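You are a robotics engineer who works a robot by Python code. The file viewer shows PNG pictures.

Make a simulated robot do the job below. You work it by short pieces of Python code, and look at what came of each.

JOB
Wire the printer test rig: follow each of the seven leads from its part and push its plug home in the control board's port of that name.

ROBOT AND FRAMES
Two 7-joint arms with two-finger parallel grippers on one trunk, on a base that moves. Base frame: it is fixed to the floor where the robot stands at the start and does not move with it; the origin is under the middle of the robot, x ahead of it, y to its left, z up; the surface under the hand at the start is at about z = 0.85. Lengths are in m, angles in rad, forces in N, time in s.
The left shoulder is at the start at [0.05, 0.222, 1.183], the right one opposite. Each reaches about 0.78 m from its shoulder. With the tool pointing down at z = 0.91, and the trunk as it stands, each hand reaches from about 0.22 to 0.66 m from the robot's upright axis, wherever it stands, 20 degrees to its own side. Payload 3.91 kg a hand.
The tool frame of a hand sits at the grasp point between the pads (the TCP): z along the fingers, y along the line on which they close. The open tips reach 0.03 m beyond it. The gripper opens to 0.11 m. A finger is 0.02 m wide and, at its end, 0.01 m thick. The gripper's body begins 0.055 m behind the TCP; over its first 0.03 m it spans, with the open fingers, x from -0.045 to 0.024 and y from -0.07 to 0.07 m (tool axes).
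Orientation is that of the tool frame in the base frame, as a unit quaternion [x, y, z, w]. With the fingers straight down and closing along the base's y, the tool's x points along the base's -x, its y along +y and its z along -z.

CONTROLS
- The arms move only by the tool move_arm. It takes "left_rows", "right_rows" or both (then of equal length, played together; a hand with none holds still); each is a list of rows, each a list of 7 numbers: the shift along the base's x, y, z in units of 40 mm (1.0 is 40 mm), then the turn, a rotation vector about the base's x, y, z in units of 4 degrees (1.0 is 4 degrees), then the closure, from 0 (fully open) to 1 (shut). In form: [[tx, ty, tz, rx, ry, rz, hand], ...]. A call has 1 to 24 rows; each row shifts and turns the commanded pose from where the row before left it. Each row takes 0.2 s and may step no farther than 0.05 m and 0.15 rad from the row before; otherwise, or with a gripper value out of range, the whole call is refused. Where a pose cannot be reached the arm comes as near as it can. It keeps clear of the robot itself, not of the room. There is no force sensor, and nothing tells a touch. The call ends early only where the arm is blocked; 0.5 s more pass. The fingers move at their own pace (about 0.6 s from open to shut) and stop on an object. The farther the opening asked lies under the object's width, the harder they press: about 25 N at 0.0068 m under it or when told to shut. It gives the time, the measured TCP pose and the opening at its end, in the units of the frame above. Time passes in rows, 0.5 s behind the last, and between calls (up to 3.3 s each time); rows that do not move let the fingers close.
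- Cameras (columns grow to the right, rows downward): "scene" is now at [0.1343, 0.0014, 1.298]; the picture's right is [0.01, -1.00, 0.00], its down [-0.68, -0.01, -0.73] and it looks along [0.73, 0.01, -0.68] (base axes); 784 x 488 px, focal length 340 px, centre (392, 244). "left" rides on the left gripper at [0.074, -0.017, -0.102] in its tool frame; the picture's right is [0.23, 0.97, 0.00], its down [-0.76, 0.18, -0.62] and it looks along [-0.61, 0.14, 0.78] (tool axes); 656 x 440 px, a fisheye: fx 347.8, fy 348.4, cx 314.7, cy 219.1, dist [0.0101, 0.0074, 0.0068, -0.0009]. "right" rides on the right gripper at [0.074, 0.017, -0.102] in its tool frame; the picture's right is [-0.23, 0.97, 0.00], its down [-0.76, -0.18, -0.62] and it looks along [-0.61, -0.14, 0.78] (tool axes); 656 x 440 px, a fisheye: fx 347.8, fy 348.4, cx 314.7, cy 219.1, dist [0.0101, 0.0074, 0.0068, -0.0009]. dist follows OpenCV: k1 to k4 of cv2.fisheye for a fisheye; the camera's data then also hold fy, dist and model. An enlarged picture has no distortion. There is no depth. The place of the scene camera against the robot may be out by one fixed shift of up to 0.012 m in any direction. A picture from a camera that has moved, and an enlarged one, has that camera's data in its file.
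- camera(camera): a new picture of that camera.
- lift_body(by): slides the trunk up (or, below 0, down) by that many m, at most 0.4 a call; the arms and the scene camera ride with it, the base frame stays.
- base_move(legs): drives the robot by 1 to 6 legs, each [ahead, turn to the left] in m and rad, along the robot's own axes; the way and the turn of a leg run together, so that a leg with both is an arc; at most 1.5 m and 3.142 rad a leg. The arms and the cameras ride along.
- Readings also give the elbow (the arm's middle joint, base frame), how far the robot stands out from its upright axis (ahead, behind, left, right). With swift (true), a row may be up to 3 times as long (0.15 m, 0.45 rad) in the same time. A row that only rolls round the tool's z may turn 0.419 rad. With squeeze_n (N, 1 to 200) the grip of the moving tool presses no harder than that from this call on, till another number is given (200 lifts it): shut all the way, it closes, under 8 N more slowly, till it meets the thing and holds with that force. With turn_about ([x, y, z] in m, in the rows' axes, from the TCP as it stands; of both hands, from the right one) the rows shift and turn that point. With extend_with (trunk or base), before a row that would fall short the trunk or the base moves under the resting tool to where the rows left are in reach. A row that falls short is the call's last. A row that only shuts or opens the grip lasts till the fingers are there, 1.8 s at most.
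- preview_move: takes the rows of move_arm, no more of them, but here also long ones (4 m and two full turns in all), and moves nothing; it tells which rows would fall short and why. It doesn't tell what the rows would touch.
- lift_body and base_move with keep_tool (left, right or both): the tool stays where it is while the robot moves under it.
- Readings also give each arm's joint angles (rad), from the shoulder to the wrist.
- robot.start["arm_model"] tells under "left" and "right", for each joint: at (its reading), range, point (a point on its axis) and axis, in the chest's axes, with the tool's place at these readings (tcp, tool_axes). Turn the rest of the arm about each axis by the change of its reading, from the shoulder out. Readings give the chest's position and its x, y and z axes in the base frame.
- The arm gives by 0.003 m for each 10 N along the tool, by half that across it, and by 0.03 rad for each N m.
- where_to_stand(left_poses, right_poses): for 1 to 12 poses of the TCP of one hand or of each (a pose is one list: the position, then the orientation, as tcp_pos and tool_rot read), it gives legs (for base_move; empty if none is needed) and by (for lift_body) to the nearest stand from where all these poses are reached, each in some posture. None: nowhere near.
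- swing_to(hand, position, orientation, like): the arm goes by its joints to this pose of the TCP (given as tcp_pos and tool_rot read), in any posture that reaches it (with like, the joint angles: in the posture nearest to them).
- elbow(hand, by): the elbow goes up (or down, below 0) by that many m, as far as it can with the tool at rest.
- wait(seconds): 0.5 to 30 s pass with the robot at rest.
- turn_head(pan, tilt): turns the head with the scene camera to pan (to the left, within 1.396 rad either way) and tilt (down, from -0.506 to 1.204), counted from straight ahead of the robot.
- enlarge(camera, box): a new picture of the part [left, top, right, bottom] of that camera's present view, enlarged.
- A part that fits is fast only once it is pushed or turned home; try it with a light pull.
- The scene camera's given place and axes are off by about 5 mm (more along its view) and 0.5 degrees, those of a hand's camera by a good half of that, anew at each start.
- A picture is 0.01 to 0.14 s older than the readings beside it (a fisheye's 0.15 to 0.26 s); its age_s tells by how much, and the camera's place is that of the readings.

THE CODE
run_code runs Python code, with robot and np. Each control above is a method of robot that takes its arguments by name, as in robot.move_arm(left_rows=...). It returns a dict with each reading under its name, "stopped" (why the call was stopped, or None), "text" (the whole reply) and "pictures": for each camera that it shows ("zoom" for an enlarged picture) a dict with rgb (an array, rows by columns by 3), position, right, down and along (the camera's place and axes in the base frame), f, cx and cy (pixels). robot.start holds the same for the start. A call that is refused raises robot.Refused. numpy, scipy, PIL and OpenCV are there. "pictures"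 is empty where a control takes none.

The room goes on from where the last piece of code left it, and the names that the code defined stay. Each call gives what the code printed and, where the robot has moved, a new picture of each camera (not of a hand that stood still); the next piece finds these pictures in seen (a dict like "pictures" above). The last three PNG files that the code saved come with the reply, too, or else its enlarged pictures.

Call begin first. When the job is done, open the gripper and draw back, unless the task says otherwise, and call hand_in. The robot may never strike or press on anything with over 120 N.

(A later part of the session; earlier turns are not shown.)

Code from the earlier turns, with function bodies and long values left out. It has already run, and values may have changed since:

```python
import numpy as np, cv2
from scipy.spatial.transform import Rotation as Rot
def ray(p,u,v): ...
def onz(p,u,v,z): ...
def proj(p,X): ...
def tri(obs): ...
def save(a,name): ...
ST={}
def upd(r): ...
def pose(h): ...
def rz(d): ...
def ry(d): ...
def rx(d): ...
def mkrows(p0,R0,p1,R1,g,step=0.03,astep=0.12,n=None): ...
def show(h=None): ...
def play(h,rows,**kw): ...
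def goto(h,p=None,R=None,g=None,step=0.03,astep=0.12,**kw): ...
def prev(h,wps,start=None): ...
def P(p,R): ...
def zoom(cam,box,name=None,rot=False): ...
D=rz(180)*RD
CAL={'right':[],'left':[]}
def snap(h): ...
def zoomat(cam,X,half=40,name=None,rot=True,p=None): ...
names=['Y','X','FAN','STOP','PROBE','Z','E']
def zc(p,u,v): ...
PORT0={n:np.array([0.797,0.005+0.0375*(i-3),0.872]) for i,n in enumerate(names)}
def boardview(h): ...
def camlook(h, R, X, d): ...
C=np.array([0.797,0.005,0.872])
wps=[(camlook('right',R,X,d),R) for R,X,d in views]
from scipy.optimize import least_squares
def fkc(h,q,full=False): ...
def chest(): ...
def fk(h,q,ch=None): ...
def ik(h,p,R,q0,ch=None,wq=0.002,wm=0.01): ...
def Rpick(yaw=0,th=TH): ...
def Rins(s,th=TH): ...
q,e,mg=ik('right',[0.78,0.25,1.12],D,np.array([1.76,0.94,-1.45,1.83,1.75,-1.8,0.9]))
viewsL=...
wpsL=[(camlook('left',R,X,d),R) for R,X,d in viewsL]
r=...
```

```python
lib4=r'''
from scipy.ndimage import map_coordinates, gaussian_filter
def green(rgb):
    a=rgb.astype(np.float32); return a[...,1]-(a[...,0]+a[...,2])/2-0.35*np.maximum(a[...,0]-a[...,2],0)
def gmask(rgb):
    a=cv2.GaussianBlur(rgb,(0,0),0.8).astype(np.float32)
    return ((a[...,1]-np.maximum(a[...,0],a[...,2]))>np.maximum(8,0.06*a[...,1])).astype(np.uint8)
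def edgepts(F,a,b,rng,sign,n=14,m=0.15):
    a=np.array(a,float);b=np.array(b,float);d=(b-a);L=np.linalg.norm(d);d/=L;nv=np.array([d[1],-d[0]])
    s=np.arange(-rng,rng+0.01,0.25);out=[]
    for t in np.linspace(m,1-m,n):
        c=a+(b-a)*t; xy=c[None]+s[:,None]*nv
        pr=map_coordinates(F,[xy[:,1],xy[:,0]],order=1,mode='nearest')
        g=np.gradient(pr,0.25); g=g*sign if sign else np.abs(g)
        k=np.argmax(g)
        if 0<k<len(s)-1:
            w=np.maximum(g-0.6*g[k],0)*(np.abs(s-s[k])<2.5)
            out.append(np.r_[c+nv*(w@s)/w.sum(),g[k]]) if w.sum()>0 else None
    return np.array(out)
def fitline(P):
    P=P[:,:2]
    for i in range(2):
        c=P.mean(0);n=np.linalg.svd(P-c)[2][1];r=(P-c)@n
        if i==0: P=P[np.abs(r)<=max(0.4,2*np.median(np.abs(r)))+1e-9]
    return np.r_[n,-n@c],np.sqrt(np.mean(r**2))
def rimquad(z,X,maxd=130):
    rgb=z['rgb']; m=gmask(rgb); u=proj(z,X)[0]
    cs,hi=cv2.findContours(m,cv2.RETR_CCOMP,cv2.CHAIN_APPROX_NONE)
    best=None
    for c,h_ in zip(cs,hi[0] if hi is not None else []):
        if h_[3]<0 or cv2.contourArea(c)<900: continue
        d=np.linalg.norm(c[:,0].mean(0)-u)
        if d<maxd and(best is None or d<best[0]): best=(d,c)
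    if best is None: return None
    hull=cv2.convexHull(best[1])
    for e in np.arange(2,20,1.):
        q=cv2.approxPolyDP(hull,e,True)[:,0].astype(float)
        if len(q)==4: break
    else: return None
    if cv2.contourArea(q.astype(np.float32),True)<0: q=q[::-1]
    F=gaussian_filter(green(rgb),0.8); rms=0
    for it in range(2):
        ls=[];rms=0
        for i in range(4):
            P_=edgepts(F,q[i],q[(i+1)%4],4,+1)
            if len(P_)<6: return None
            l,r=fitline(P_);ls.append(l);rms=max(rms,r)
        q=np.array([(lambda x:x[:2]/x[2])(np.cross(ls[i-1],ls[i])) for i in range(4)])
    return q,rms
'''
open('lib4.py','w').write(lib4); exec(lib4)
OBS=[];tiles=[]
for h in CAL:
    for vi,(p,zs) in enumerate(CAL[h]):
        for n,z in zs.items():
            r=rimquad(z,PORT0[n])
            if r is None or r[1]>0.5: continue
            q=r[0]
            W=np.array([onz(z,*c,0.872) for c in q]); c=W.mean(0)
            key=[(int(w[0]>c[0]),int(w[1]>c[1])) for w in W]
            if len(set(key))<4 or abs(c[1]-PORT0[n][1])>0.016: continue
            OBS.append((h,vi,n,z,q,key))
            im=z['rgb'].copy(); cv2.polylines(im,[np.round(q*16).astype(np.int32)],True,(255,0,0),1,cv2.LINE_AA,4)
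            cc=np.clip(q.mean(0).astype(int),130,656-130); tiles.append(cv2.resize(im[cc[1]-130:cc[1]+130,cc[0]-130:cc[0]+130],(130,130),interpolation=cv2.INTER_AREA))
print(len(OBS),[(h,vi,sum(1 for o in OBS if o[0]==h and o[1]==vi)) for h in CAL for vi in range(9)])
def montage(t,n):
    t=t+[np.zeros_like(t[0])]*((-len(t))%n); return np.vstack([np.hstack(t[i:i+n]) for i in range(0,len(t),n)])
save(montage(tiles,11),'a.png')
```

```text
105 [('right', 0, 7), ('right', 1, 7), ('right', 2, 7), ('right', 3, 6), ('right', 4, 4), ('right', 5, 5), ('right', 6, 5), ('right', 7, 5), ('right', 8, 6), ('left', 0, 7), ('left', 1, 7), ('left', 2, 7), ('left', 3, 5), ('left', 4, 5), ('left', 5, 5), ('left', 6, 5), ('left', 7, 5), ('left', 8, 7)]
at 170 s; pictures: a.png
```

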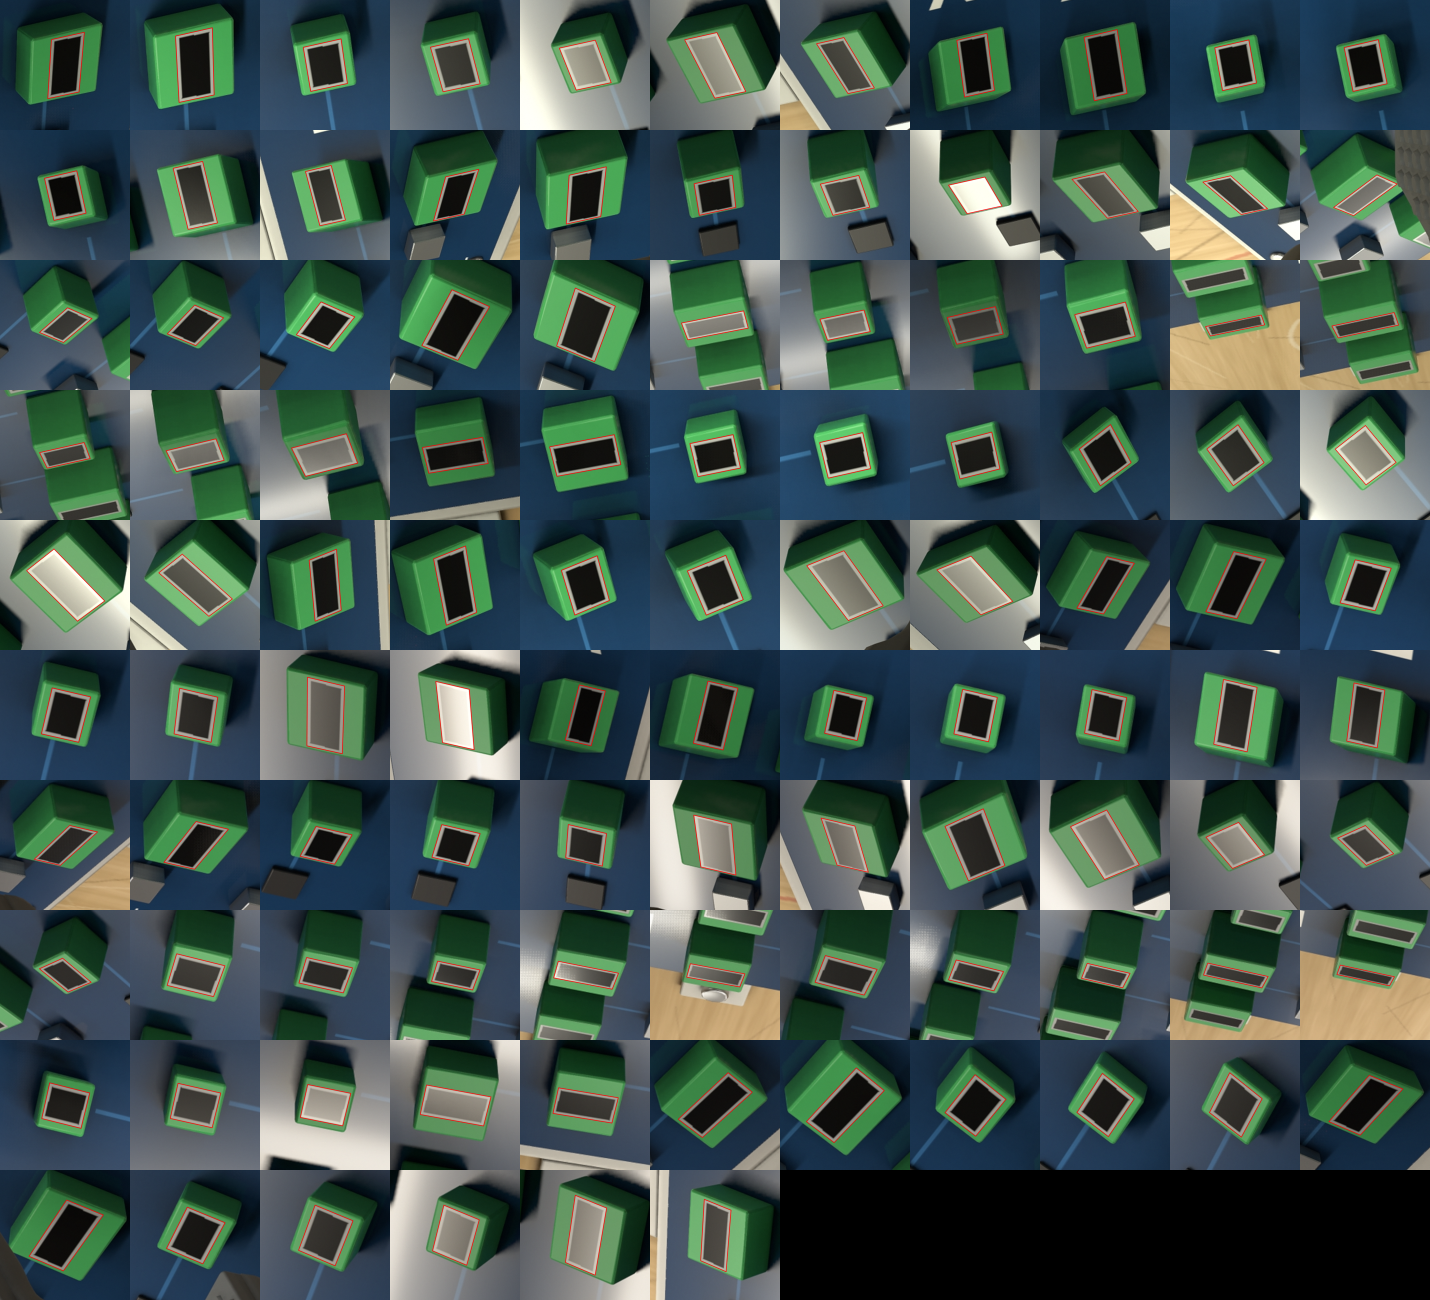

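```python
def axes(p): return np.stack([p['right'],p['down'],p['along']],1).astype(float)
def orth(M):
    u,s,vt=np.linalg.svd(M); return u@vt
def corr(z,main,d,e=None):
    # d: mount error in the main camera's frame (shift, rotvec); e: extra error in the base frame
    M=orth(axes(main)); Rw=M@Rot.from_rotvec(d[3:]).as_matrix()@M.T; pos=np.array(main['position'])+M@d[:3]
    if e is not None: Rw=Rot.from_rotvec(e[3:]).as_matrix()@Rw; pos=pos+e[:3]
    Z=Rw@orth(axes(z)); o=dict(z); o.update(position=pos,right=Z[:,0],down=Z[:,1],along=Z[:,2]); return o
big={'Y','X','Z','E'}
vk=[(h,i) for h in CAL for i in range(9)]
def unpack(x):
    return {'right':x[0:6],'left':x[6:12]},x[12:33].reshape(7,3),x[33],x[34:38],x[38:].reshape(-1,6)
def rimc(c,yaw,a,b,key):
    L=np.array([[(2*k[0]-1)*a,(2*k[1]-1)*b,0] for k in key]); return c+rz(np.degrees(yaw)).apply(L)
def res(x):
    d,pc,yaw,dim,E=unpack(x); out=[]
    for h,vi,n,z,q,key in OBS:
        zz=corr(z,CAL[h][vi][0],d[h],E[vk.index((h,vi))])
        a,b=(dim[0],dim[1]) if n in big else (dim[2],dim[3])
        out.append((proj(zz,rimc(pc[names.index(n)],yaw,a,b,key))-q).ravel()/0.7)
    out.append((E/np.array([0.0006]*3+[0.002]*3)).ravel())
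    return np.concatenate(out)
x0=np.r_[np.zeros(12),np.array([PORT0[n] for n in names]).ravel(),0,0.009,0.004,0.0055,0.004,np.zeros(6*len(vk))]
s=least_squares(res,x0,loss='soft_l1',x_scale=0.001,max_nfev=40)
d,pc,yaw,dim,E=unpack(s.x)
print(d);print(pc);print(np.degrees(yaw),dim*2000);print(E*1000)
rr=res(s.x)[:len(OBS)*8]*0.7; print(np.sqrt(np.mean(rr**2)),np.abs(rr).max())
print(np.diff(pc,axis=0)*1000)
```

```text
{'right': array([ 0.0028, -0.0047,  0.0011, -0.0014, -0.0015, -0.0019]), 'left': array([-0.003 , -0.0019,  0.0012,  0.0004,  0.0041, -0.0009])}
[[ 0.8    -0.0989  0.8747]
 [ 0.8    -0.0629  0.8746]
 [ 0.8    -0.027   0.8747]
 [ 0.8     0.009   0.8747]
 [ 0.8     0.0449  0.8747]
 [ 0.8     0.0808  0.8746]
 [ 0.8     0.1168  0.8747]]
0.0011487432930408496 [16.631   8.6676 10.6193  8.6305]
[[ 0.4449  0.2121 -0.1168 -0.6607 -1.6107 -0.7443]
 [-0.0698 -0.6918  0.9623 -1.0868 -0.2167  0.3273]
 [ 1.3626 -0.6092 -0.1905 -0.8605  2.5436 -0.3082]
 [-0.339  -0.1274  0.002   1.4982  1.1313 -0.535 ]
 [ 1.1835 -0.5229 -0.3175  0.3961 -0.8498  0.447 ]
 [-0.4377 -0.8238  0.2106 -0.1484  0.0014  0.1851]
 [-0.0005 -0.3546  0.1389 -0.8682 -0.0752  0.0215]
 [ 0.3655  0.2544  0.467   1.5105 -0.9939  1.0618]
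 [-0.0238  0.2637 -0.6158 -0.1162 -0.4774 -0.5444]
 [ 0.6415  0.2808  0.2595  0.4296 -0.927   1.7336]
 [-0.3269  0.0406 -0.2063  0.127   0.9383  0.4002]
 [ 0.0526  0.6203 -0.6977  0.3521  2.3367  1.1657]
 [-0.4256  0.3174  0.4192 -0.5835  0.9083 -0.631 ]
 [-0.7105 -0.4057 -0.2202 -0.8308  0.5127  0.1653]
 [-0.2173 -0.0335 -0.1971 -0.5848 -0.0743 -0.1552]
 [-0.4347  0.7311 -0.2382  0.3242  0.5782 -0.8993]
 [ 1.4574  0.1547 -0.0014  0.3211 -1.4277 -0.5816]
 [-0.5563  0.2933  0.7893  1.8278  0.6045 -0.1129]]
0.2170598163941281 0.9267706191611751
[[-0.0065 35.9691 -0.0453]
 [ 0.0089 35.9436  0.0837]
 [-0.0117 35.9383 -0.0674]
 [-0.0018 35.9419  0.0608]
 [-0.0144 35.9243 -0.0661]
 [ 0.0146 35.9492  0.041 ]]
at 170 s; pictures: none, as the robot has not moved
```

```python
DC={k:v.copy() for k,v in d.items()}
PORT={n:np.array([0.8000,0.00895+0.03596*(i-3),0.8747]) for i,n in enumerate(names)}
def cam(h):
    r=upd(robot.camera(camera=h)); p=r['pictures'][h]
    o=corr(p,p,DC[h]); o['raw']=p
    if h!='scene': o['tcp']=pose(h)
    o['h']=h
    return o
def zat(m,X,half=55,name=None):
    h=m['h']; u,v=proj(m,X)[0]
    W,H=(784,488) if h=='scene' else (656,440)
    hv=half*488/784 if h=='scene' else half
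    u=min(max(u,half),W-half); v=min(max(v,hv),H-hv)
    z=zoom(h,[round(u-half),round(v-hv),round(u+half),round(v+hv)],name,h!='scene')
    o=corr(z,m['raw'],DC[h],m.get('e')); o['h']=h; o['rawz']=z; o['main']=m
    if h!='scene': o['tcp']=m['tcp']
    return o
DC['scene']=np.zeros(6)
m=cam('right')
for uv in [(261,208),(380,191),(546,166),(627,113)]: print(onz(m,*uv,0.857))
ml=cam('left')
for uv in [(51,157),(126,124),(202,184),(300,178)]: print(onz(ml,*uv,0.857))
XP=np.array([0.685,0.18,0.857])
vs=[(D,0.17),(ry(40)*D,0.17),(rz(70)*ry(30)*D,0.19),(ry(-35)*D,0.19)]
wps=[(camlook('right',R,XP,dd),R) for R,dd in vs]
for w in wps: print(w[0])
prev('right',wps);
```

```text
[0.6461 0.4027 0.857 ]
[0.6389 0.2568 0.857 ]
[0.6336 0.0328 0.857 ]
[ 0.6968 -0.0969  0.857 ]
[0.6308 0.024  0.857 ]
[ 0.694  -0.0999  0.857 ]
[ 0.6294 -0.1976  0.857 ]
[ 0.6627 -0.3119  0.857 ]
[0.6721 0.18   0.9127]
[0.7109 0.18   0.908 ]
[0.6978 0.2096 0.9242]
[0.6377 0.178  0.9146]
right hand would fall short: row 4 (row 4: joint 4 at its end (1 is at the shoulder); short by 0.014 m and 0.297 rad; no clear posture reaches the last pose from here; it does with the base 0.1 m ahead and 0.0 to the left; it does with the tool turned by [0.0, 0.524, 0.0] rad about the base axes; with extend_with the robot looks for a place from which the rows are in reach)
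at 170 s; pictures: scene
```

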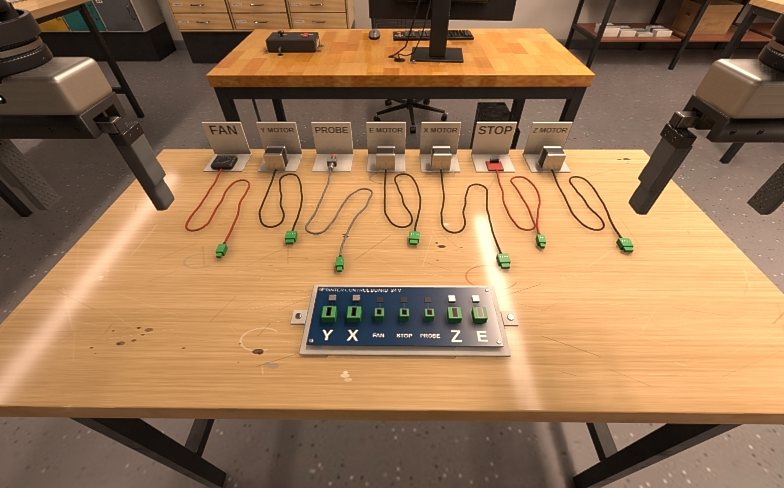

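```python
SP=np.array([0.639,0.255,0.857])
PV={'X':[],'STOP':[]}
goto('right',[0.70,0.19,1.0],D)
for p_,R_ in wps[:3]:
    r=goto('right',p_+[0,0,0.005],R_); upd(robot.wait(seconds=0.5))
    m=cam('right'); PV['X'].append(zat(m,XP,55)); 
    if R_ is not wps[2][1]: PV['STOP'].append(zat(m,SP,55))
goto('right',[0.70,0.22,0.96],D)
for R_,dd in [(rz(-30)*D,0.18),(rz(70)*ry(30)*D,0.19)]:
    r=goto('right',camlook('right',R_,SP,dd),R_); upd(robot.wait(seconds=0.5))
    m=cam('right'); PV['STOP'].append(zat(m,SP,55))
goto('right',[0.72,0.27,0.98],D)
save(np.hstack([z['rgb'][128:528,128:528] for z in PV['X']]),'a.png')
save(montage([z['rgb'][128:528,128:528] for z in PV['STOP']],2),'b.png')
```

```text
at 190 s; pictures: scene, right, a.png, b.png
```

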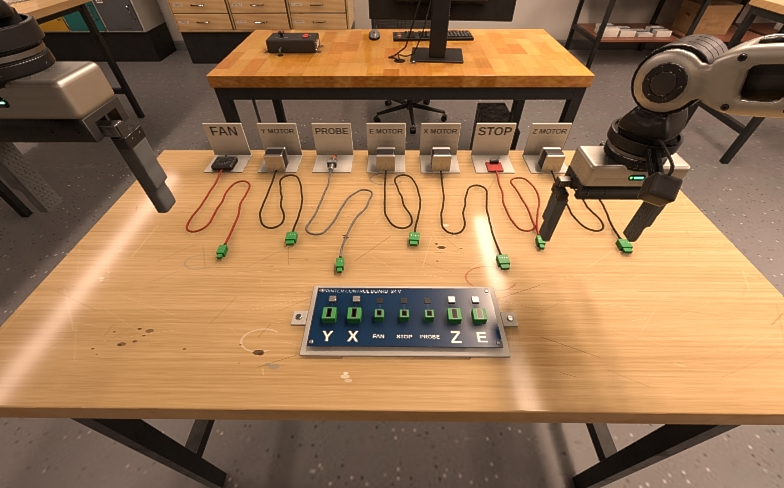

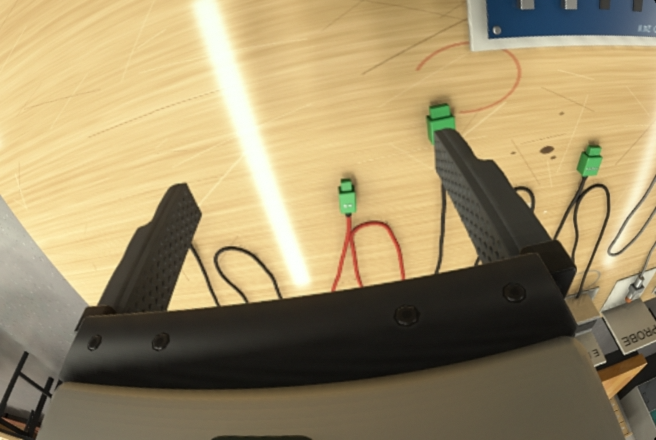

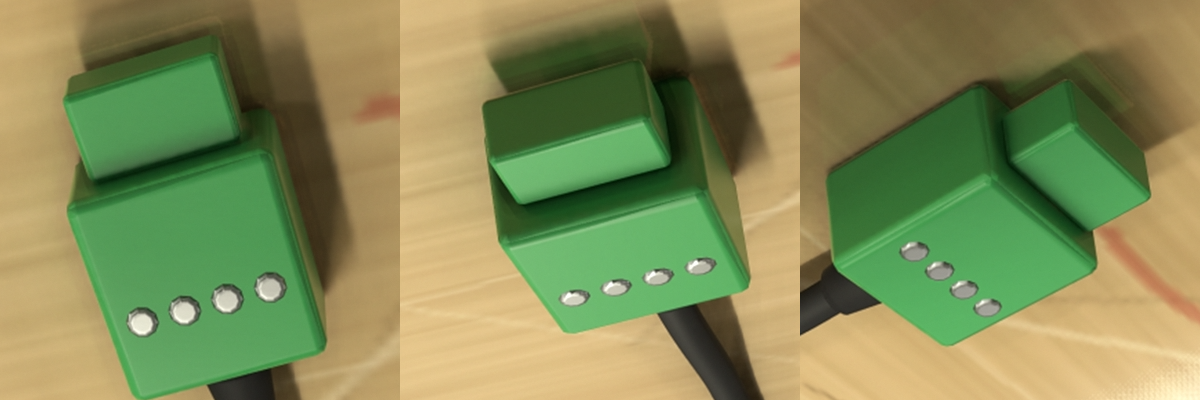

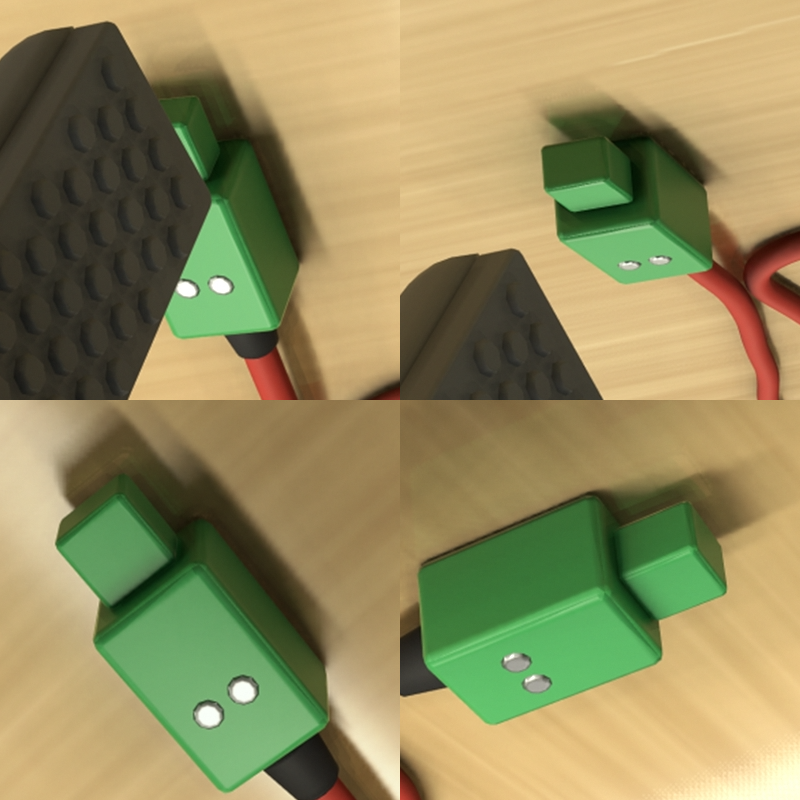

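```python
lib5=r'''
def pmask(rgb,th=0.11):
    a=cv2.GaussianBlur(rgb,(0,0),0.8).astype(np.float32)
    return ((((a[...,1]-a[...,0])/(a[...,1]+a[...,0]+12))>th)&(a[...,1]>a[...,2]*1.12)).astype(np.uint8)
def outline(z,X,sub=3,th=0.11):
    rgb=z['rgb']; m=pmask(rgb,th); m=cv2.morphologyEx(m,cv2.MORPH_OPEN,np.ones((3,3),np.uint8))
    n,lab,st,ce=cv2.connectedComponentsWithStats(m); u=proj(z,X)[0]
    best=None
    for i in range(1,n):
        if st[i,4]<300: continue
        yy,xx=np.nonzero(lab==i); dd=np.hypot(xx-u[0],yy-u[1]).min()
        if best is None or dd<best[0]: best=(dd,i)
    if best is None: return None
    m=(lab==best[1]).astype(np.uint8)
    cs,hi=cv2.findContours(m,cv2.RETR_CCOMP,cv2.CHAIN_APPROX_NONE)
    outer=max([c for c,h_ in zip(cs,hi[0]) if h_[3]<0],key=len)[:,0].astype(float)
    holes=[]
    for c,h_ in zip(cs,hi[0]):
        if h_[3]>=0 and 25<cv2.contourArea(c)<2500:
            M=cv2.moments(c); holes.append([M['m10']/M['m00'],M['m01']/M['m00']])
    f=np.zeros_like(m); cv2.fillPoly(f,[outer.astype(np.int32)],1); fs=gaussian_filter(f.astype(float),2.5); gy,gx=np.gradient(fs)
    A=rgb.astype(np.float32); s=np.arange(-4.5,4.51,0.5); pts=[];oc=[]
    for c in outer[::sub]:
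        if not(6<c[0]<rgb.shape[1]-7 and 6<c[1]<rgb.shape[0]-7): continue
        nv=-np.array([gx[int(c[1]),int(c[0])],gy[int(c[1]),int(c[0])]]); nn=np.linalg.norm(nv)
        if nn<1e-3: continue
        nv/=nn; xy=c+s[:,None]*nv
        pr=np.stack([map_coordinates(A[...,k],[xy[:,1],xy[:,0]],order=1) for k in range(3)],1)
        ci=pr[:4].mean(0);co=pr[-3:].mean(0);dv=co-ci
        if np.linalg.norm(dv)<14: continue
        t=(pr-ci)@dv/(dv@dv); k=np.nonzero((t[:-1]<0.5)&(t[1:]>=0.5))[0]
        if len(k)==0: continue
        k=k[-1]; pts.append(c+nv*(s[k]+0.5*(0.5-t[k])/(t[k+1]-t[k]))); oc.append(co)
    return dict(pts=np.array(pts),oc=np.array(oc),holes=np.array(holes),mask=f)
SG=np.array([[i,j,k] for i in(-1,1) for j in(-1,1) for k in(-1,1)],float)
def boxes(dm):
    L,W,H,l,w,hh=dm[:6]
    return [(np.array([-L/2,0,0]),np.array([L,W,H])/2),(np.array([(l-0.002)/2,0,0]),np.array([l+0.002,w,hh])/2)]
def sdpoly(poly,pts):
    a=poly;b=np.roll(poly,-1,0);e=b-a; v=pts[:,None]-a[None]
    t=np.clip((v*e).sum(2)/np.maximum((e*e).sum(1),1e-9),0,1); dd=np.linalg.norm(v-t[...,None]*e,axis=2).min(1)
    cr=e[None,:,0]*v[...,1]-e[None,:,1]*v[...,0]
    ins=(cr>=0).all(1)|(cr<=0).all(1)
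    return np.where(ins,-dd,dd)
def sdplug(z,p,R,dm,pts,rb=0.0006):
    out=[]
    for c,hs in boxes(dm):
        X=p+R.apply(c+SG*(hs-rb)); uv=proj(z,X)
        idx=cv2.convexHull(uv.astype(np.float32),returnPoints=False)[:,0]
        dep=(p+R.apply(c)-z['position'])@z['along']
        out.append(sdpoly(uv[idx],pts)-rb*z['f']/dep)
    return np.min(out,0)
def screws(dm):
    k=4 if dm[1]>0.015 else 2
    return np.array([[dm[6],(i-(k-1)/2)*dm[7],dm[2]/2+dm[8]] for i in range(k)])
def scres(z,p,R,dm,holes):
    if len(holes)==0: return np.zeros(0)
    uv=proj(z,p+R.apply(screws(dm))); dd=holes[:,None]-uv[None]; k=np.linalg.norm(dd,axis=2).argmin(1)
    return dd[np.arange(len(holes)),k].ravel()
def drawplug(z,p,R,dm,o=None,im=None,col=(255,0,0)):
    im=z['rgb'].copy() if im is None else im
    for c,hs in boxes(dm):
        uv=proj(z,p+R.apply(c+SG*hs))
        for i in range(8):
            for j in range(i):
                if np.abs(SG[i]-SG[j]).sum()==2: cv2.line(im,tuple(np.round(uv[i]*16).astype(int).tolist()),tuple(np.round(uv[j]*16).astype(int).tolist()),col,1,cv2.LINE_AA,4)
    for u in proj(z,p+R.apply(screws(dm))): cv2.circle(im,tuple(np.round(u).astype(int).tolist()),2,col,-1)
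    if o is not None:
        for u in o['pts']: cv2.circle(im,tuple(np.round(u).astype(int).tolist()),1,(255,255,0),-1)
    return im
def notdark(o):
    oc=o['oc']; k=~((oc.max(1)<105)&(oc[:,0]<oc[:,2]*1.55+6)); o=dict(o); o['pts']=o['pts'][k]; o['oc']=oc[k]; return o
'''
open('lib5.py','w').write(lib5); exec(lib5)
DM={}
for nm,X0,dm0,vs in [('X',XP,[0.018,0.018,0.013,0.008,0.014,0.006,-0.0125,0.0038,0.0003],PV['X']),('STOP',SP,[0.018,0.011,0.013,0.008,0.008,0.006,-0.0125,0.0038,0.0003],PV['STOP'][1:])]:
    os_=[notdark(outline(z,X0)) for z in vs]
    def f(x,sc=1):
        p=x[:3];R=rz(np.degrees(x[3]));dm=x[4:13];E=x[13:].reshape(-1,3);out=[]
        for z,o,e in zip(vs,os_,E):
            out+= [sdplug(z,p+e,R,dm,o['pts']),sc*3*scres(z,p+e,R,dm,o['holes'])]
        out.append(E.ravel()/0.0005*2)
        return np.concatenate(out)
    x=np.r_[X0+[0.006,0,0],0,dm0,np.zeros(3*len(vs))]
    s=least_squares(lambda y:f(np.r_[y,x[4:]],0),x[:4],loss='soft_l1',f_scale=5,x_scale=0.001); x[:4]=s.x
    s=least_squares(f,x,args=(0,),loss='soft_l1',f_scale=1,x_scale=0.001); 
    s=least_squares(f,s.x,loss='cauchy',f_scale=1,x_scale=0.001); x=s.x
    print(nm,x[:3],np.degrees(x[3]),x[4:13]*1000,x[13:]*1000,np.median(np.abs(s.fun)))
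    DM[4 if nm=='X' else 2]=x[4:13]
    save(np.hstack([drawplug(z,x[:3]+e,rz(np.degrees(x[3])),x[4:13],o)[110:546,110:546] for z,o,e in zip(vs,os_,x[13:].reshape(-1,3))]),nm+'.png')
```

```text
X [0.6904 0.1808 0.8549] 3.1356244791324706 [ 19.663   17.8318  12.0588   8.0714  13.046    6.539  -16.1198  -8.2488  -3.4961] [ 0.3734  1.3922  0.0531 -2.7684 -0.0328 -2.5492 -0.1119 -0.0112 -0.0268] 0.41997049730239233
STOP [0.6432 0.2565 0.8556] -5.713685742183109 [ 19.449   12.5467  11.6634   8.0805   7.8472   6.0331 -10.1503   4.6998   3.4119] [-1.0881  0.0014 -1.8878  1.5951 -0.0585 -0.0414  0.0164  0.0568  0.0803] 0.2304916050525791
at 190 s; pictures: X.png, STOP.png
```

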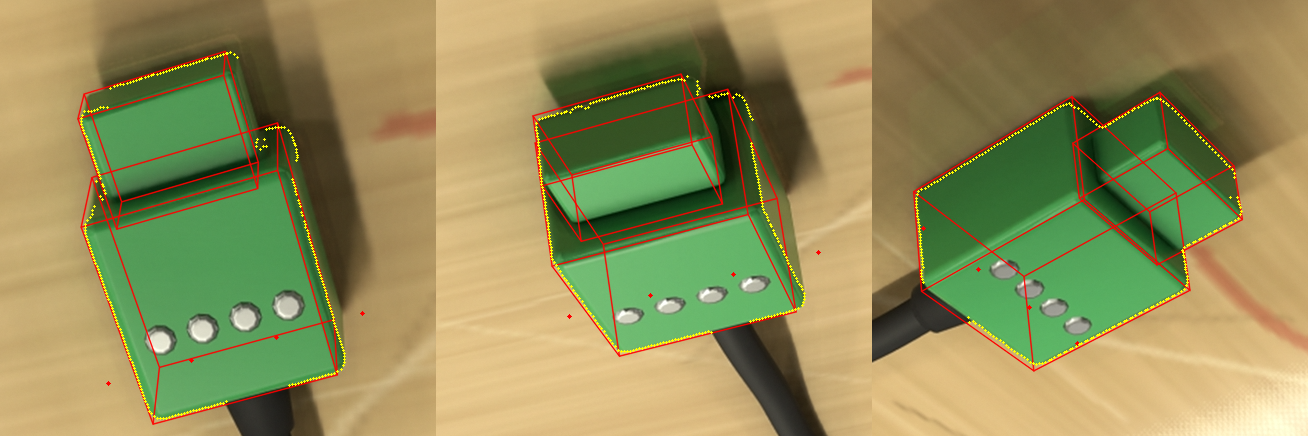

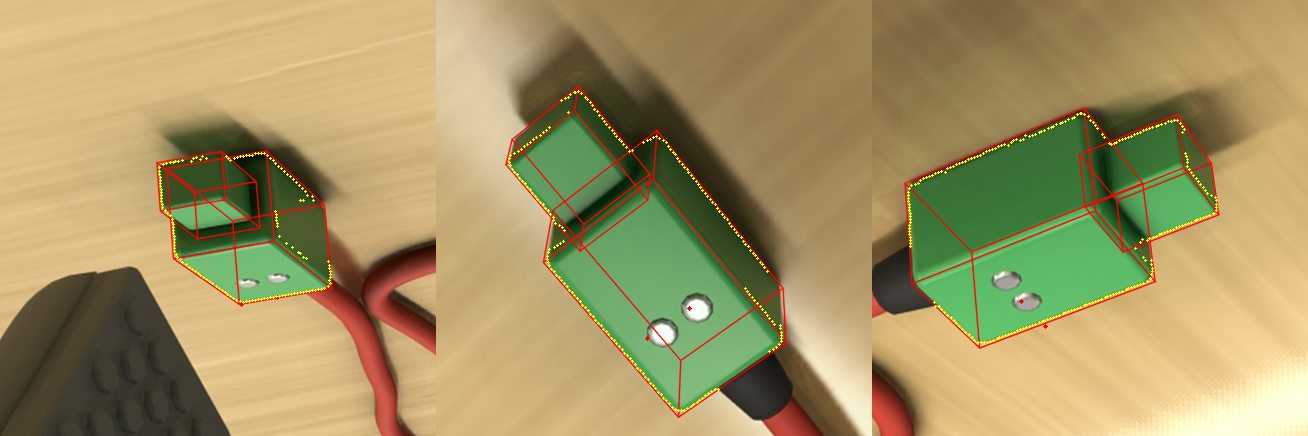

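```python
lib6=r'''
def silh(z,p,R,dm,step=4,rb=0.0006):
    pts=[];ns=[];polys=[]
    for c,hs in boxes(dm):
        uv=proj(z,p+R.apply(c+SG*(hs-rb))); idx=cv2.convexHull(uv.astype(np.float32),returnPoints=False)[:,0]
        poly=uv[idx]; r=rb*z['f']/((p+R.apply(c)-z['position'])@z['along']); cen=poly.mean(0)
        for a,b in zip(poly,np.roll(poly,-1,0)):
            L=np.linalg.norm(b-a)
            if L<8: continue
            nv=np.array([b[1]-a[1],a[0]-b[0]])/L
            if nv@(a-cen)<0: nv=-nv
            for t in np.arange(2,L-1,step): pts.append(a+(b-a)*t/L+nv*r); ns.append(nv)
    pts=np.array(pts);ns=np.array(ns)
    k=sdplug(z,p,R,dm,pts+ns*4)>3.5
    H,W=z['rgb'].shape[:2]; k&=(pts[:,0]>12)&(pts[:,0]<W-12)&(pts[:,1]>12)&(pts[:,1]<H-12)
    return pts[k],ns[k]
def feats(z):
    if 'F' not in z:
        a=cv2.GaussianBlur(z['rgb'].astype(np.float32),(0,0),0.9)
        z['A']=a; z['F']=(a[...,1]-np.maximum(a[...,0],a[...,2]*0.9))/(a[...,1]+a[...,0]+12)
    return z['A'],z['F']
def findedges(z,p,R,dm,rng,skipdark=True):
    A,F=feats(z); pts,ns=silh(z,p,R,dm); s=np.arange(-rng-3,rng+3.01,0.5); out=[]
    if len(pts)==0: return np.zeros((0,2))
    xy=pts[:,None]+s[None,:,None]*ns[:,None]
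    pr=np.stack([map_coordinates(A[...,k],[xy[...,1],xy[...,0]],order=1,mode='nearest') for k in range(3)],2)
    pf=map_coordinates(F,[xy[...,1],xy[...,0]],order=1,mode='nearest')
    for i in range(len(pts)):
        fi=pf[i,:-12];fo=pf[i,12:]
        sc=np.where((fi>0.03)&(fo<0.06),np.minimum(fi,0.16)-np.maximum(fo,-0.1),0)
        if sc.max()<0.06: continue
        g=np.linalg.norm(np.gradient(pr[i],axis=0),axis=1)[6:-6]
        w=g*(sc>0.6*sc.max()); k=np.argmax(w)
        if k==0 or k==len(w)-1 or g[k]<1.2: continue
        co=pr[i,min(k+12,len(s)-1)]
        if skipdark and co.max()<105 and abs(co[0]-co[2])<0.3*co.max()+3 and co[0]>=co[2]-3: continue
        ww=np.maximum(g-0.6*g[k],0)*(np.abs(np.arange(len(g))-k)<=4)
        out.append(pts[i]+ns[i]*(ww@s[6:-6])/ww.sum())
    return np.array(out).reshape(-1,2)
def findscrews(z,p,R,dm,tol=12):
    A,F=feats(z); n=R.apply([0,0,1]); v=z['position']-p
    if n@v/np.linalg.norm(v)<0.3: return np.zeros((0,2))
    m=(F<0.08).astype(np.uint8); nl,lab,st,ce=cv2.connectedComponentsWithStats(m,connectivity=4)
    uv=proj(z,p+R.apply(screws(dm))); px=z['f']/np.linalg.norm(v); ar=np.pi*(0.0013*px)**2*(n@v/np.linalg.norm(v))
    return np.array([ce[i] for i in range(1,nl) if 0.4*ar<st[i,4]<2.2*ar and np.linalg.norm(uv-ce[i],axis=1).min()<tol]).reshape(-1,2)
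'''
open('lib6.py','w').write(lib6); exec(lib6)
for nm,X0,yaw0,dm0,vs in [('X',[0.6915,0.181,0.856],3,[0.019,0.019,0.012,0.008,0.014,0.006,-0.0135,0.0038,0.0003],PV['X']),('STOP',[0.6432,0.2565,0.8556],-5.7,[0.019,0.012,0.012,0.008,0.008,0.006,-0.0135,0.0038,0.0003],PV['STOP'][1:])]:
    x=np.r_[X0,np.radians(yaw0),dm0,np.zeros(3*len(vs))]
    for it,rng in enumerate([22,12,8,5,3,3]):
        R=rz(np.degrees(x[3]))
        ed=[findedges(z,x[:3]+e,R,x[4:13],rng) for z,e in zip(vs,x[13:].reshape(-1,3))]
        sc=[findscrews(z,x[:3]+e,R,x[4:13],18) if it>1 else [] for z,e in zip(vs,x[13:].reshape(-1,3))]
        def f(x):
            p=x[:3];R=rz(np.degrees(x[3]));dm=x[4:13];E=x[13:].reshape(-1,3);out=[]
            for z,o,s_,e in zip(vs,ed,sc,E):
                out+= [sdplug(z,p+e,R,dm,o),2*scres(z,p+e,R,dm,s_)]
            out.append(E.ravel()/0.0005*1.5); out.append((dm-dm0)/np.array([0.001]*8+[0.0001])*(5 if it<1 else 0.5))
            return np.concatenate(out)
        s=least_squares(f,x,loss='soft_l1',f_scale=max(0.5,rng/6),x_scale=0.001); x=s.x
    print(nm,x[:3],np.degrees(x[3]),x[4:13]*1000,x[13:]*1000,np.median(np.abs(s.fun)),[len(a) for a in sc])
    DM[4 if nm=='X' else 2]=x[4:13]
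    save(np.hstack([drawplug(z,x[:3]+e,rz(np.degrees(x[3])),x[4:13],{'pts':o})[110:546,110:546] for z,o,e in zip(vs,ed,x[13:].reshape(-1,3))]),nm+'.png')
```

```text
X [0.6901 0.1807 0.8545] 3.0061672147145946 [ 19.384   18.6567  11.9572   8.1988  13.8964   5.8006 -11.663    3.9902   0.2289] [ 1.0825  0.8885  1.9035 -0.2652 -0.7545 -0.85   -0.0238 -0.0011 -0.0025] 0.27535057761377235 [4, 4, 4]
STOP [0.6434 0.2567 0.8549] -5.715030809941639 [ 19.4737  12.6197  11.7743   8.1581   7.8899   6.0097 -11.7431   3.9895   0.2283] [-1.6969 -0.0293 -1.4196  1.2733 -0.0766  0.0018  0.0006  0.122   0.8755] 0.17710292935592253 [2, 2, 2]
at 190 s; pictures: X.png, STOP.png
```

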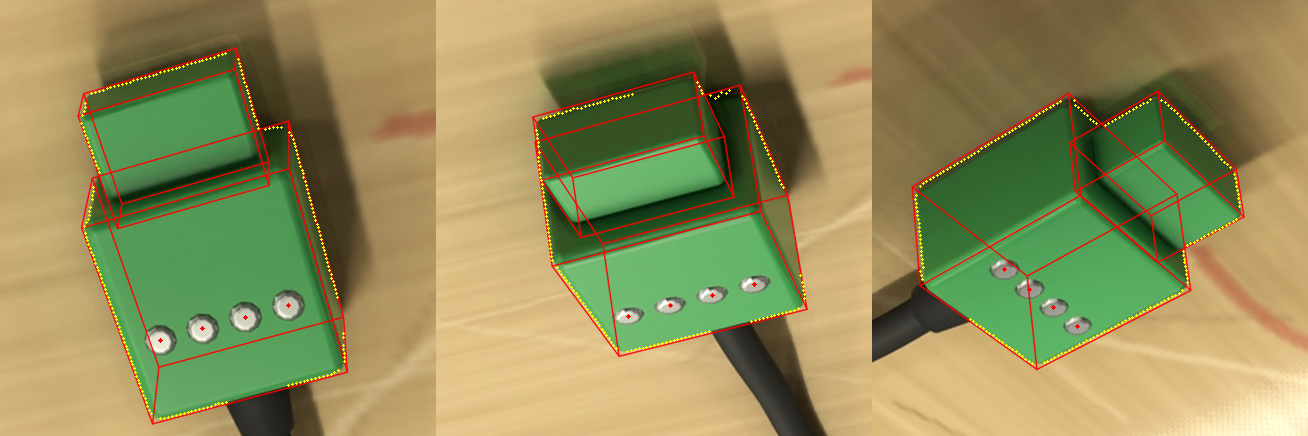

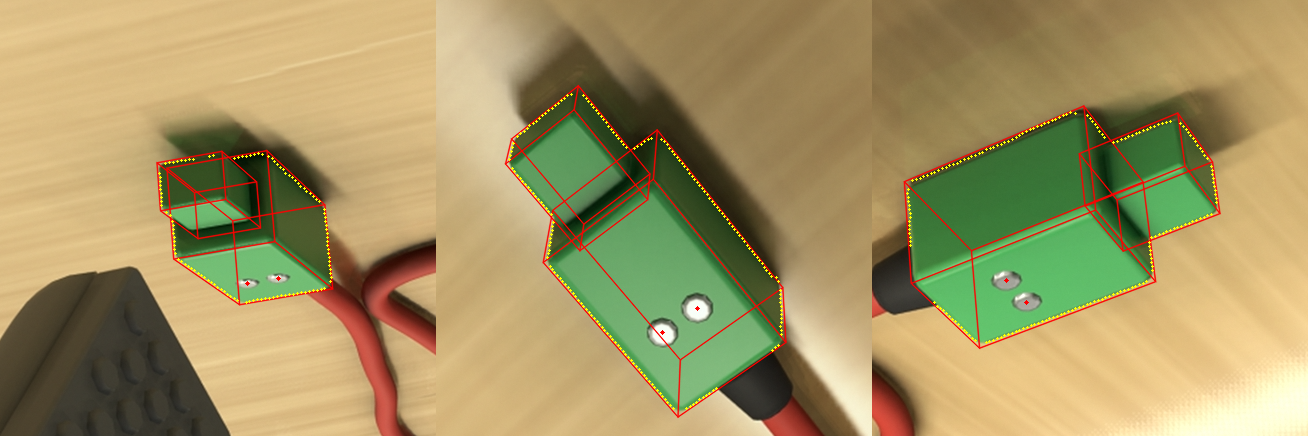

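```python
DM={4:np.array([19.45,18.66,11.9,8.2,13.92,5.95,-11.7,3.99,0.23])/1000,2:np.array([19.45,12.65,11.9,8.2,7.92,5.95,-11.7,3.99,0.23])/1000}
goto('right',[0.80,0.30,1.10],D)
goto('left',[0.80,-0.30,1.08],rz(-70)*D)
goto('left',[0.86,-0.30,1.05],rz(-125)*ry(15)*D); upd(robot.wait(seconds=0.5))
T1=cam('left'); save(T1['rgb'][::-1,::-1],'a.png')
goto('left',[0.78,-0.12,1.05],rz(-140)*ry(15)*D); upd(robot.wait(seconds=0.5))
T2=cam('left'); save(T2['rgb'][::-1,::-1],'b.png')
show()
```

```text
left p [ 0.7796 -0.12    1.0505] z [ 0.2028  0.1669 -0.9649] y [-0.6441  0.7649 -0.0031] w 0.1099 q [ 1.85  0.62 -1.8   1.68  2.05 -1.45 -1.45] elb [0.9113, -0.3827, 1.2537]
right p [0.7991 0.3    1.0986] z [ 0.002 -0.002 -1.   ] y [ 0.004 -1.     0.002] w 0.1104 q [ 2.23  1.12 -2.04  1.9   1.87 -1.61  0.72] elb [1.0268, 0.4747, 1.2711]
at 199 s; pictures: scene, right, left, a.png, b.png
```

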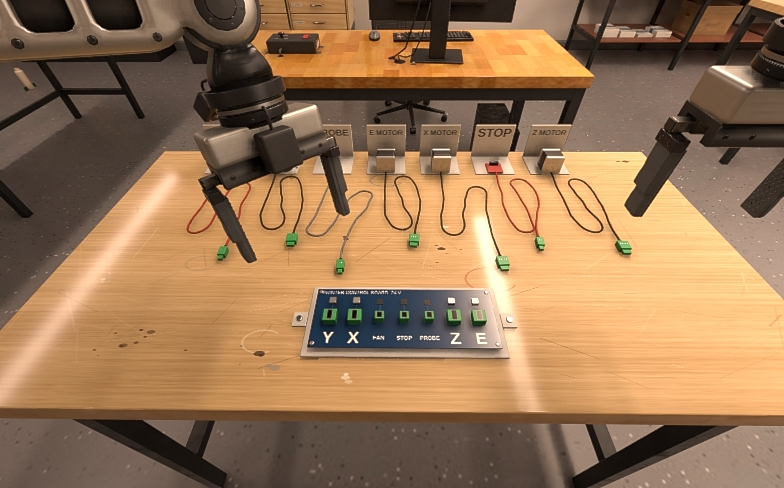

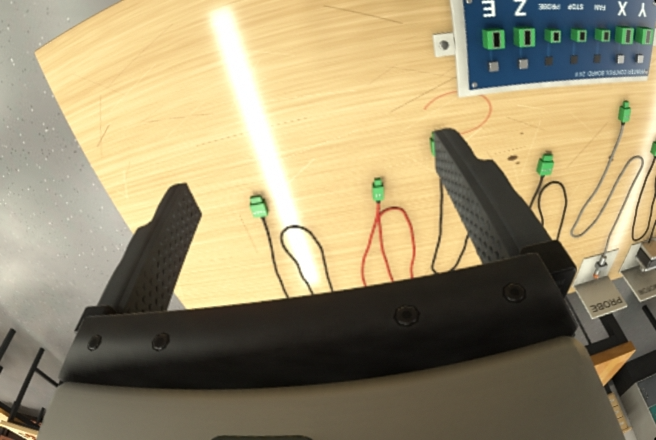

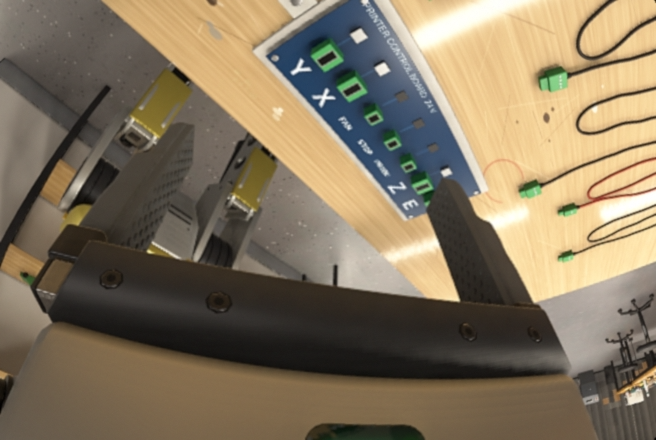

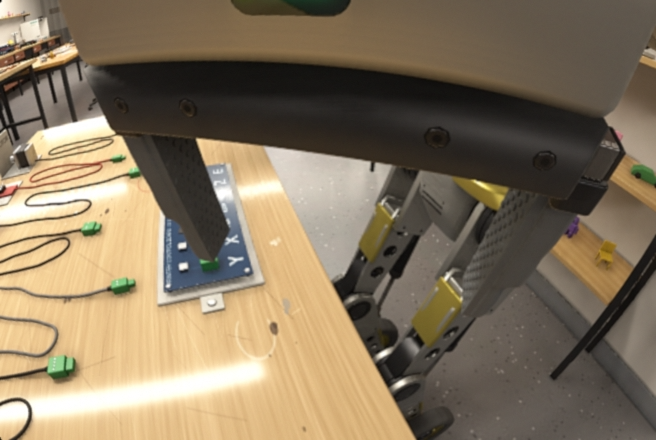

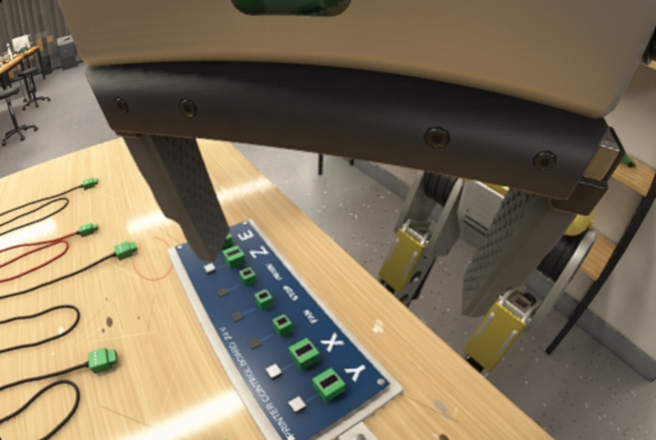

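```python
def rr_(p,u,v): return (p,655-u,439-v)
print(tri([rr_(T1,440,277),rr_(T2,497,307)]),tri([rr_(T1,462,303),rr_(T2,527,325)]))
print(tri([rr_(T1,379,204),rr_(T2,397,229)]),tri([rr_(T1,394,221),rr_(T2,420,240)]))
print(ST['chest position'],ST['trunk travel left (down, up)'],ST['robot x, y, heading'])
PL={'Z':(0.650,0.401),'STOP':(0.6434,0.2567),'X':(0.690,0.181),'E':(0.638,0.028),'PROBE':(0.70,-0.098),'Y':(0.636,-0.197),'FAN':(0.668,-0.312)}
qp=np.array([1.6,0.5,-1.6,1.2,1.3,-1.8,0.8])
for h in('left','right'):
  for n,xy in PL.items():
    best=[]
    for bx in(1.10,1.06):
      for hd in(-40,-20,0,20,40):
        for cz in(1.18,1.1):
            ch=(np.array([bx,0,cz]),rz(180+hd).as_matrix())
            q,e,mg=ik(h,[xy[0]-0.028,xy[1],0.88],Rpick(0,45),qp,ch)
            if e<0.002 and mg>0.1: best.append((bx,hd,cz,round(mg,2)))
    print(h,n,[tuple(map(float,b)) for b in best])
```

```text
(array([ 1.1423, -0.1031,  0.7241]), [0.0021701825749604396, 0.002170182574960389]) (array([ 1.149 , -0.1622,  0.723 ]), [0.001418961512429604, 0.0014189615124293059])
(array([1.1661, 0.1592, 0.6986]), [0.0008104800157990373, 0.0008104800157991447]) (array([1.1785, 0.1056, 0.6934]), [0.006825275430166519, 0.006825275430166605])
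[1.202, -0.0038, 1.189] [-0.431, 0.052] [1.1998, -0.0061, -3.131]
left Z []
left STOP [(1.06, -40.0, 1.18, 0.23), (1.06, -40.0, 1.1, 0.25)]
left X [(1.1, -40.0, 1.18, 0.37), (1.1, -40.0, 1.1, 0.35), (1.06, -40.0, 1.18, 0.41), (1.06, -40.0, 1.1, 0.39), (1.06, -20.0, 1.18, 0.26), (1.06, -20.0, 1.1, 0.26)]
left E [(1.1, -40.0, 1.18, 0.36), (1.1, -40.0, 1.1, 0.31), (1.1, -20.0, 1.18, 0.19), (1.1, -20.0, 1.1, 0.18), (1.06, -40.0, 1.18, 0.4), (1.06, -40.0, 1.1, 0.36), (1.06, -20.0, 1.18, 0.31), (1.06, -20.0, 1.1, 0.28)]
left PROBE [(1.1, -40.0, 1.18, 0.47), (1.1, -40.0, 1.1, 0.3), (1.1, -20.0, 1.18, 0.35), (1.1, -20.0, 1.1, 0.31), (1.1, 0.0, 1.18, 0.23), (1.1, 0.0, 1.1, 0.2), (1.06, -40.0, 1.18, 0.55), (1.06, -40.0, 1.1, 0.36), (1.06, -20.0, 1.18, 0.38), (1.06, -20.0, 1.1, 0.34), (1.06, 0.0, 1.18, 0.31), (1.06, 0.0, 1.1, 0.28)]
left Y [(1.1, -40.0, 1.18, 0.31), (1.1, -20.0, 1.18, 0.26), (1.1, -20.0, 1.1, 0.16), (1.06, -40.0, 1.18, 0.37), (1.06, -40.0, 1.1, 0.15), (1.06, -20.0, 1.18, 0.31), (1.06, -20.0, 1.1, 0.22), (1.06, 0.0, 1.18, 0.18), (1.06, 0.0, 1.1, 0.12)]
left FAN [(1.1, -40.0, 1.18, 0.3), (1.1, -40.0, 1.1, 0.16), (1.1, -20.0, 1.18, 0.25), (1.06, -40.0, 1.18, 0.36), (1.06, -40.0, 1.1, 0.24), (1.06, -20.0, 1.18, 0.29), (1.06, -20.0, 1.1, 0.1), (1.06, 0.0, 1.18, 0.21), (1.06, 0.0, 1.1, 0.12)]
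right Z [(1.1, 20.0, 1.18, 0.17), (1.1, 40.0, 1.18, 0.26), (1.1, 40.0, 1.1, 0.12), (1.06, 20.0, 1.18, 0.22), (1.06, 40.0, 1.18, 0.32), (1.06, 40.0, 1.1, 0.22)]
right STOP [(1.1, 20.0, 1.18, 0.25), (1.1, 20.0, 1.1, 0.12), (1.1, 40.0, 1.18, 0.28), (1.06, 0.0, 1.18, 0.18), (1.06, 0.0, 1.1, 0.11), (1.06, 20.0, 1.18, 0.3), (1.06, 20.0, 1.1, 0.16), (1.06, 40.0, 1.18, 0.34), (1.06, 40.0, 1.1, 0.18)]
right X [(1.1, 0.0, 1.18, 0.22), (1.1, 0.0, 1.1, 0.16), (1.1, 20.0, 1.18, 0.33), (1.1, 20.0, 1.1, 0.26), (1.1, 40.0, 1.18, 0.4), (1.1, 40.0, 1.1, 0.18), (1.06, 0.0, 1.18, 0.29), (1.06, 0.0, 1.1, 0.26), (1.06, 20.0, 1.18, 0.36), (1.06, 20.0, 1.1, 0.3), (1.06, 40.0, 1.18, 0.47), (1.06, 40.0, 1.1, 0.26)]
right E [(1.1, 20.0, 1.18, 0.25), (1.1, 20.0, 1.1, 0.22), (1.1, 40.0, 1.18, 0.36), (1.1, 40.0, 1.1, 0.29), (1.06, 20.0, 1.18, 0.32), (1.06, 20.0, 1.1, 0.29), (1.06, 40.0, 1.18, 0.42), (1.06, 40.0, 1.1, 0.34)]
right PROBE [(1.1, 20.0, 1.18, 0.31), (1.1, 20.0, 1.1, 0.29), (1.1, 40.0, 1.18, 0.42), (1.1, 40.0, 1.1, 0.38), (1.06, 20.0, 1.18, 0.36), (1.06, 20.0, 1.1, 0.34), (1.06, 40.0, 1.18, 0.52), (1.06, 40.0, 1.1, 0.44)]
right Y [(1.1, 40.0, 1.18, 0.21), (1.1, 40.0, 1.1, 0.22), (1.06, 40.0, 1.18, 0.34), (1.06, 40.0, 1.1, 0.32)]
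right FAN []
at 199 s; pictures: none, as the robot has not moved
```

```python
goto('left',[0.84,-0.30,1.03],rz(-130)*ry(42)*D); upd(robot.wait(seconds=0.5))
T1=cam('left'); save(T1['rgb'][::-1,::-1],'a.png')
goto('left',[0.92,-0.38,1.03],rz(-105)*ry(45)*D); upd(robot.wait(seconds=0.5))
T2=cam('left'); save(T2['rgb'][::-1,::-1],'b.png')
show()
```

```text
left p [ 0.9206 -0.3804  1.0314] z [ 0.1831  0.6855 -0.7047] y [-0.965   0.2623  0.0045] w 0.1099 q [ 1.76  1.7  -1.81  1.82  2.31 -1.64 -1.71] elb [1.1766, -0.5243, 1.1803]
right p [0.799  0.3003 1.0984] z [ 0.002 -0.002 -1.   ] y [ 0.004 -1.     0.002] w 0.1104 q [ 2.24  1.12 -2.04  1.9   1.88 -1.62  0.72] elb [1.0246, 0.4758, 1.2693]
at 203 s; pictures: scene, left, a.png, b.png
```

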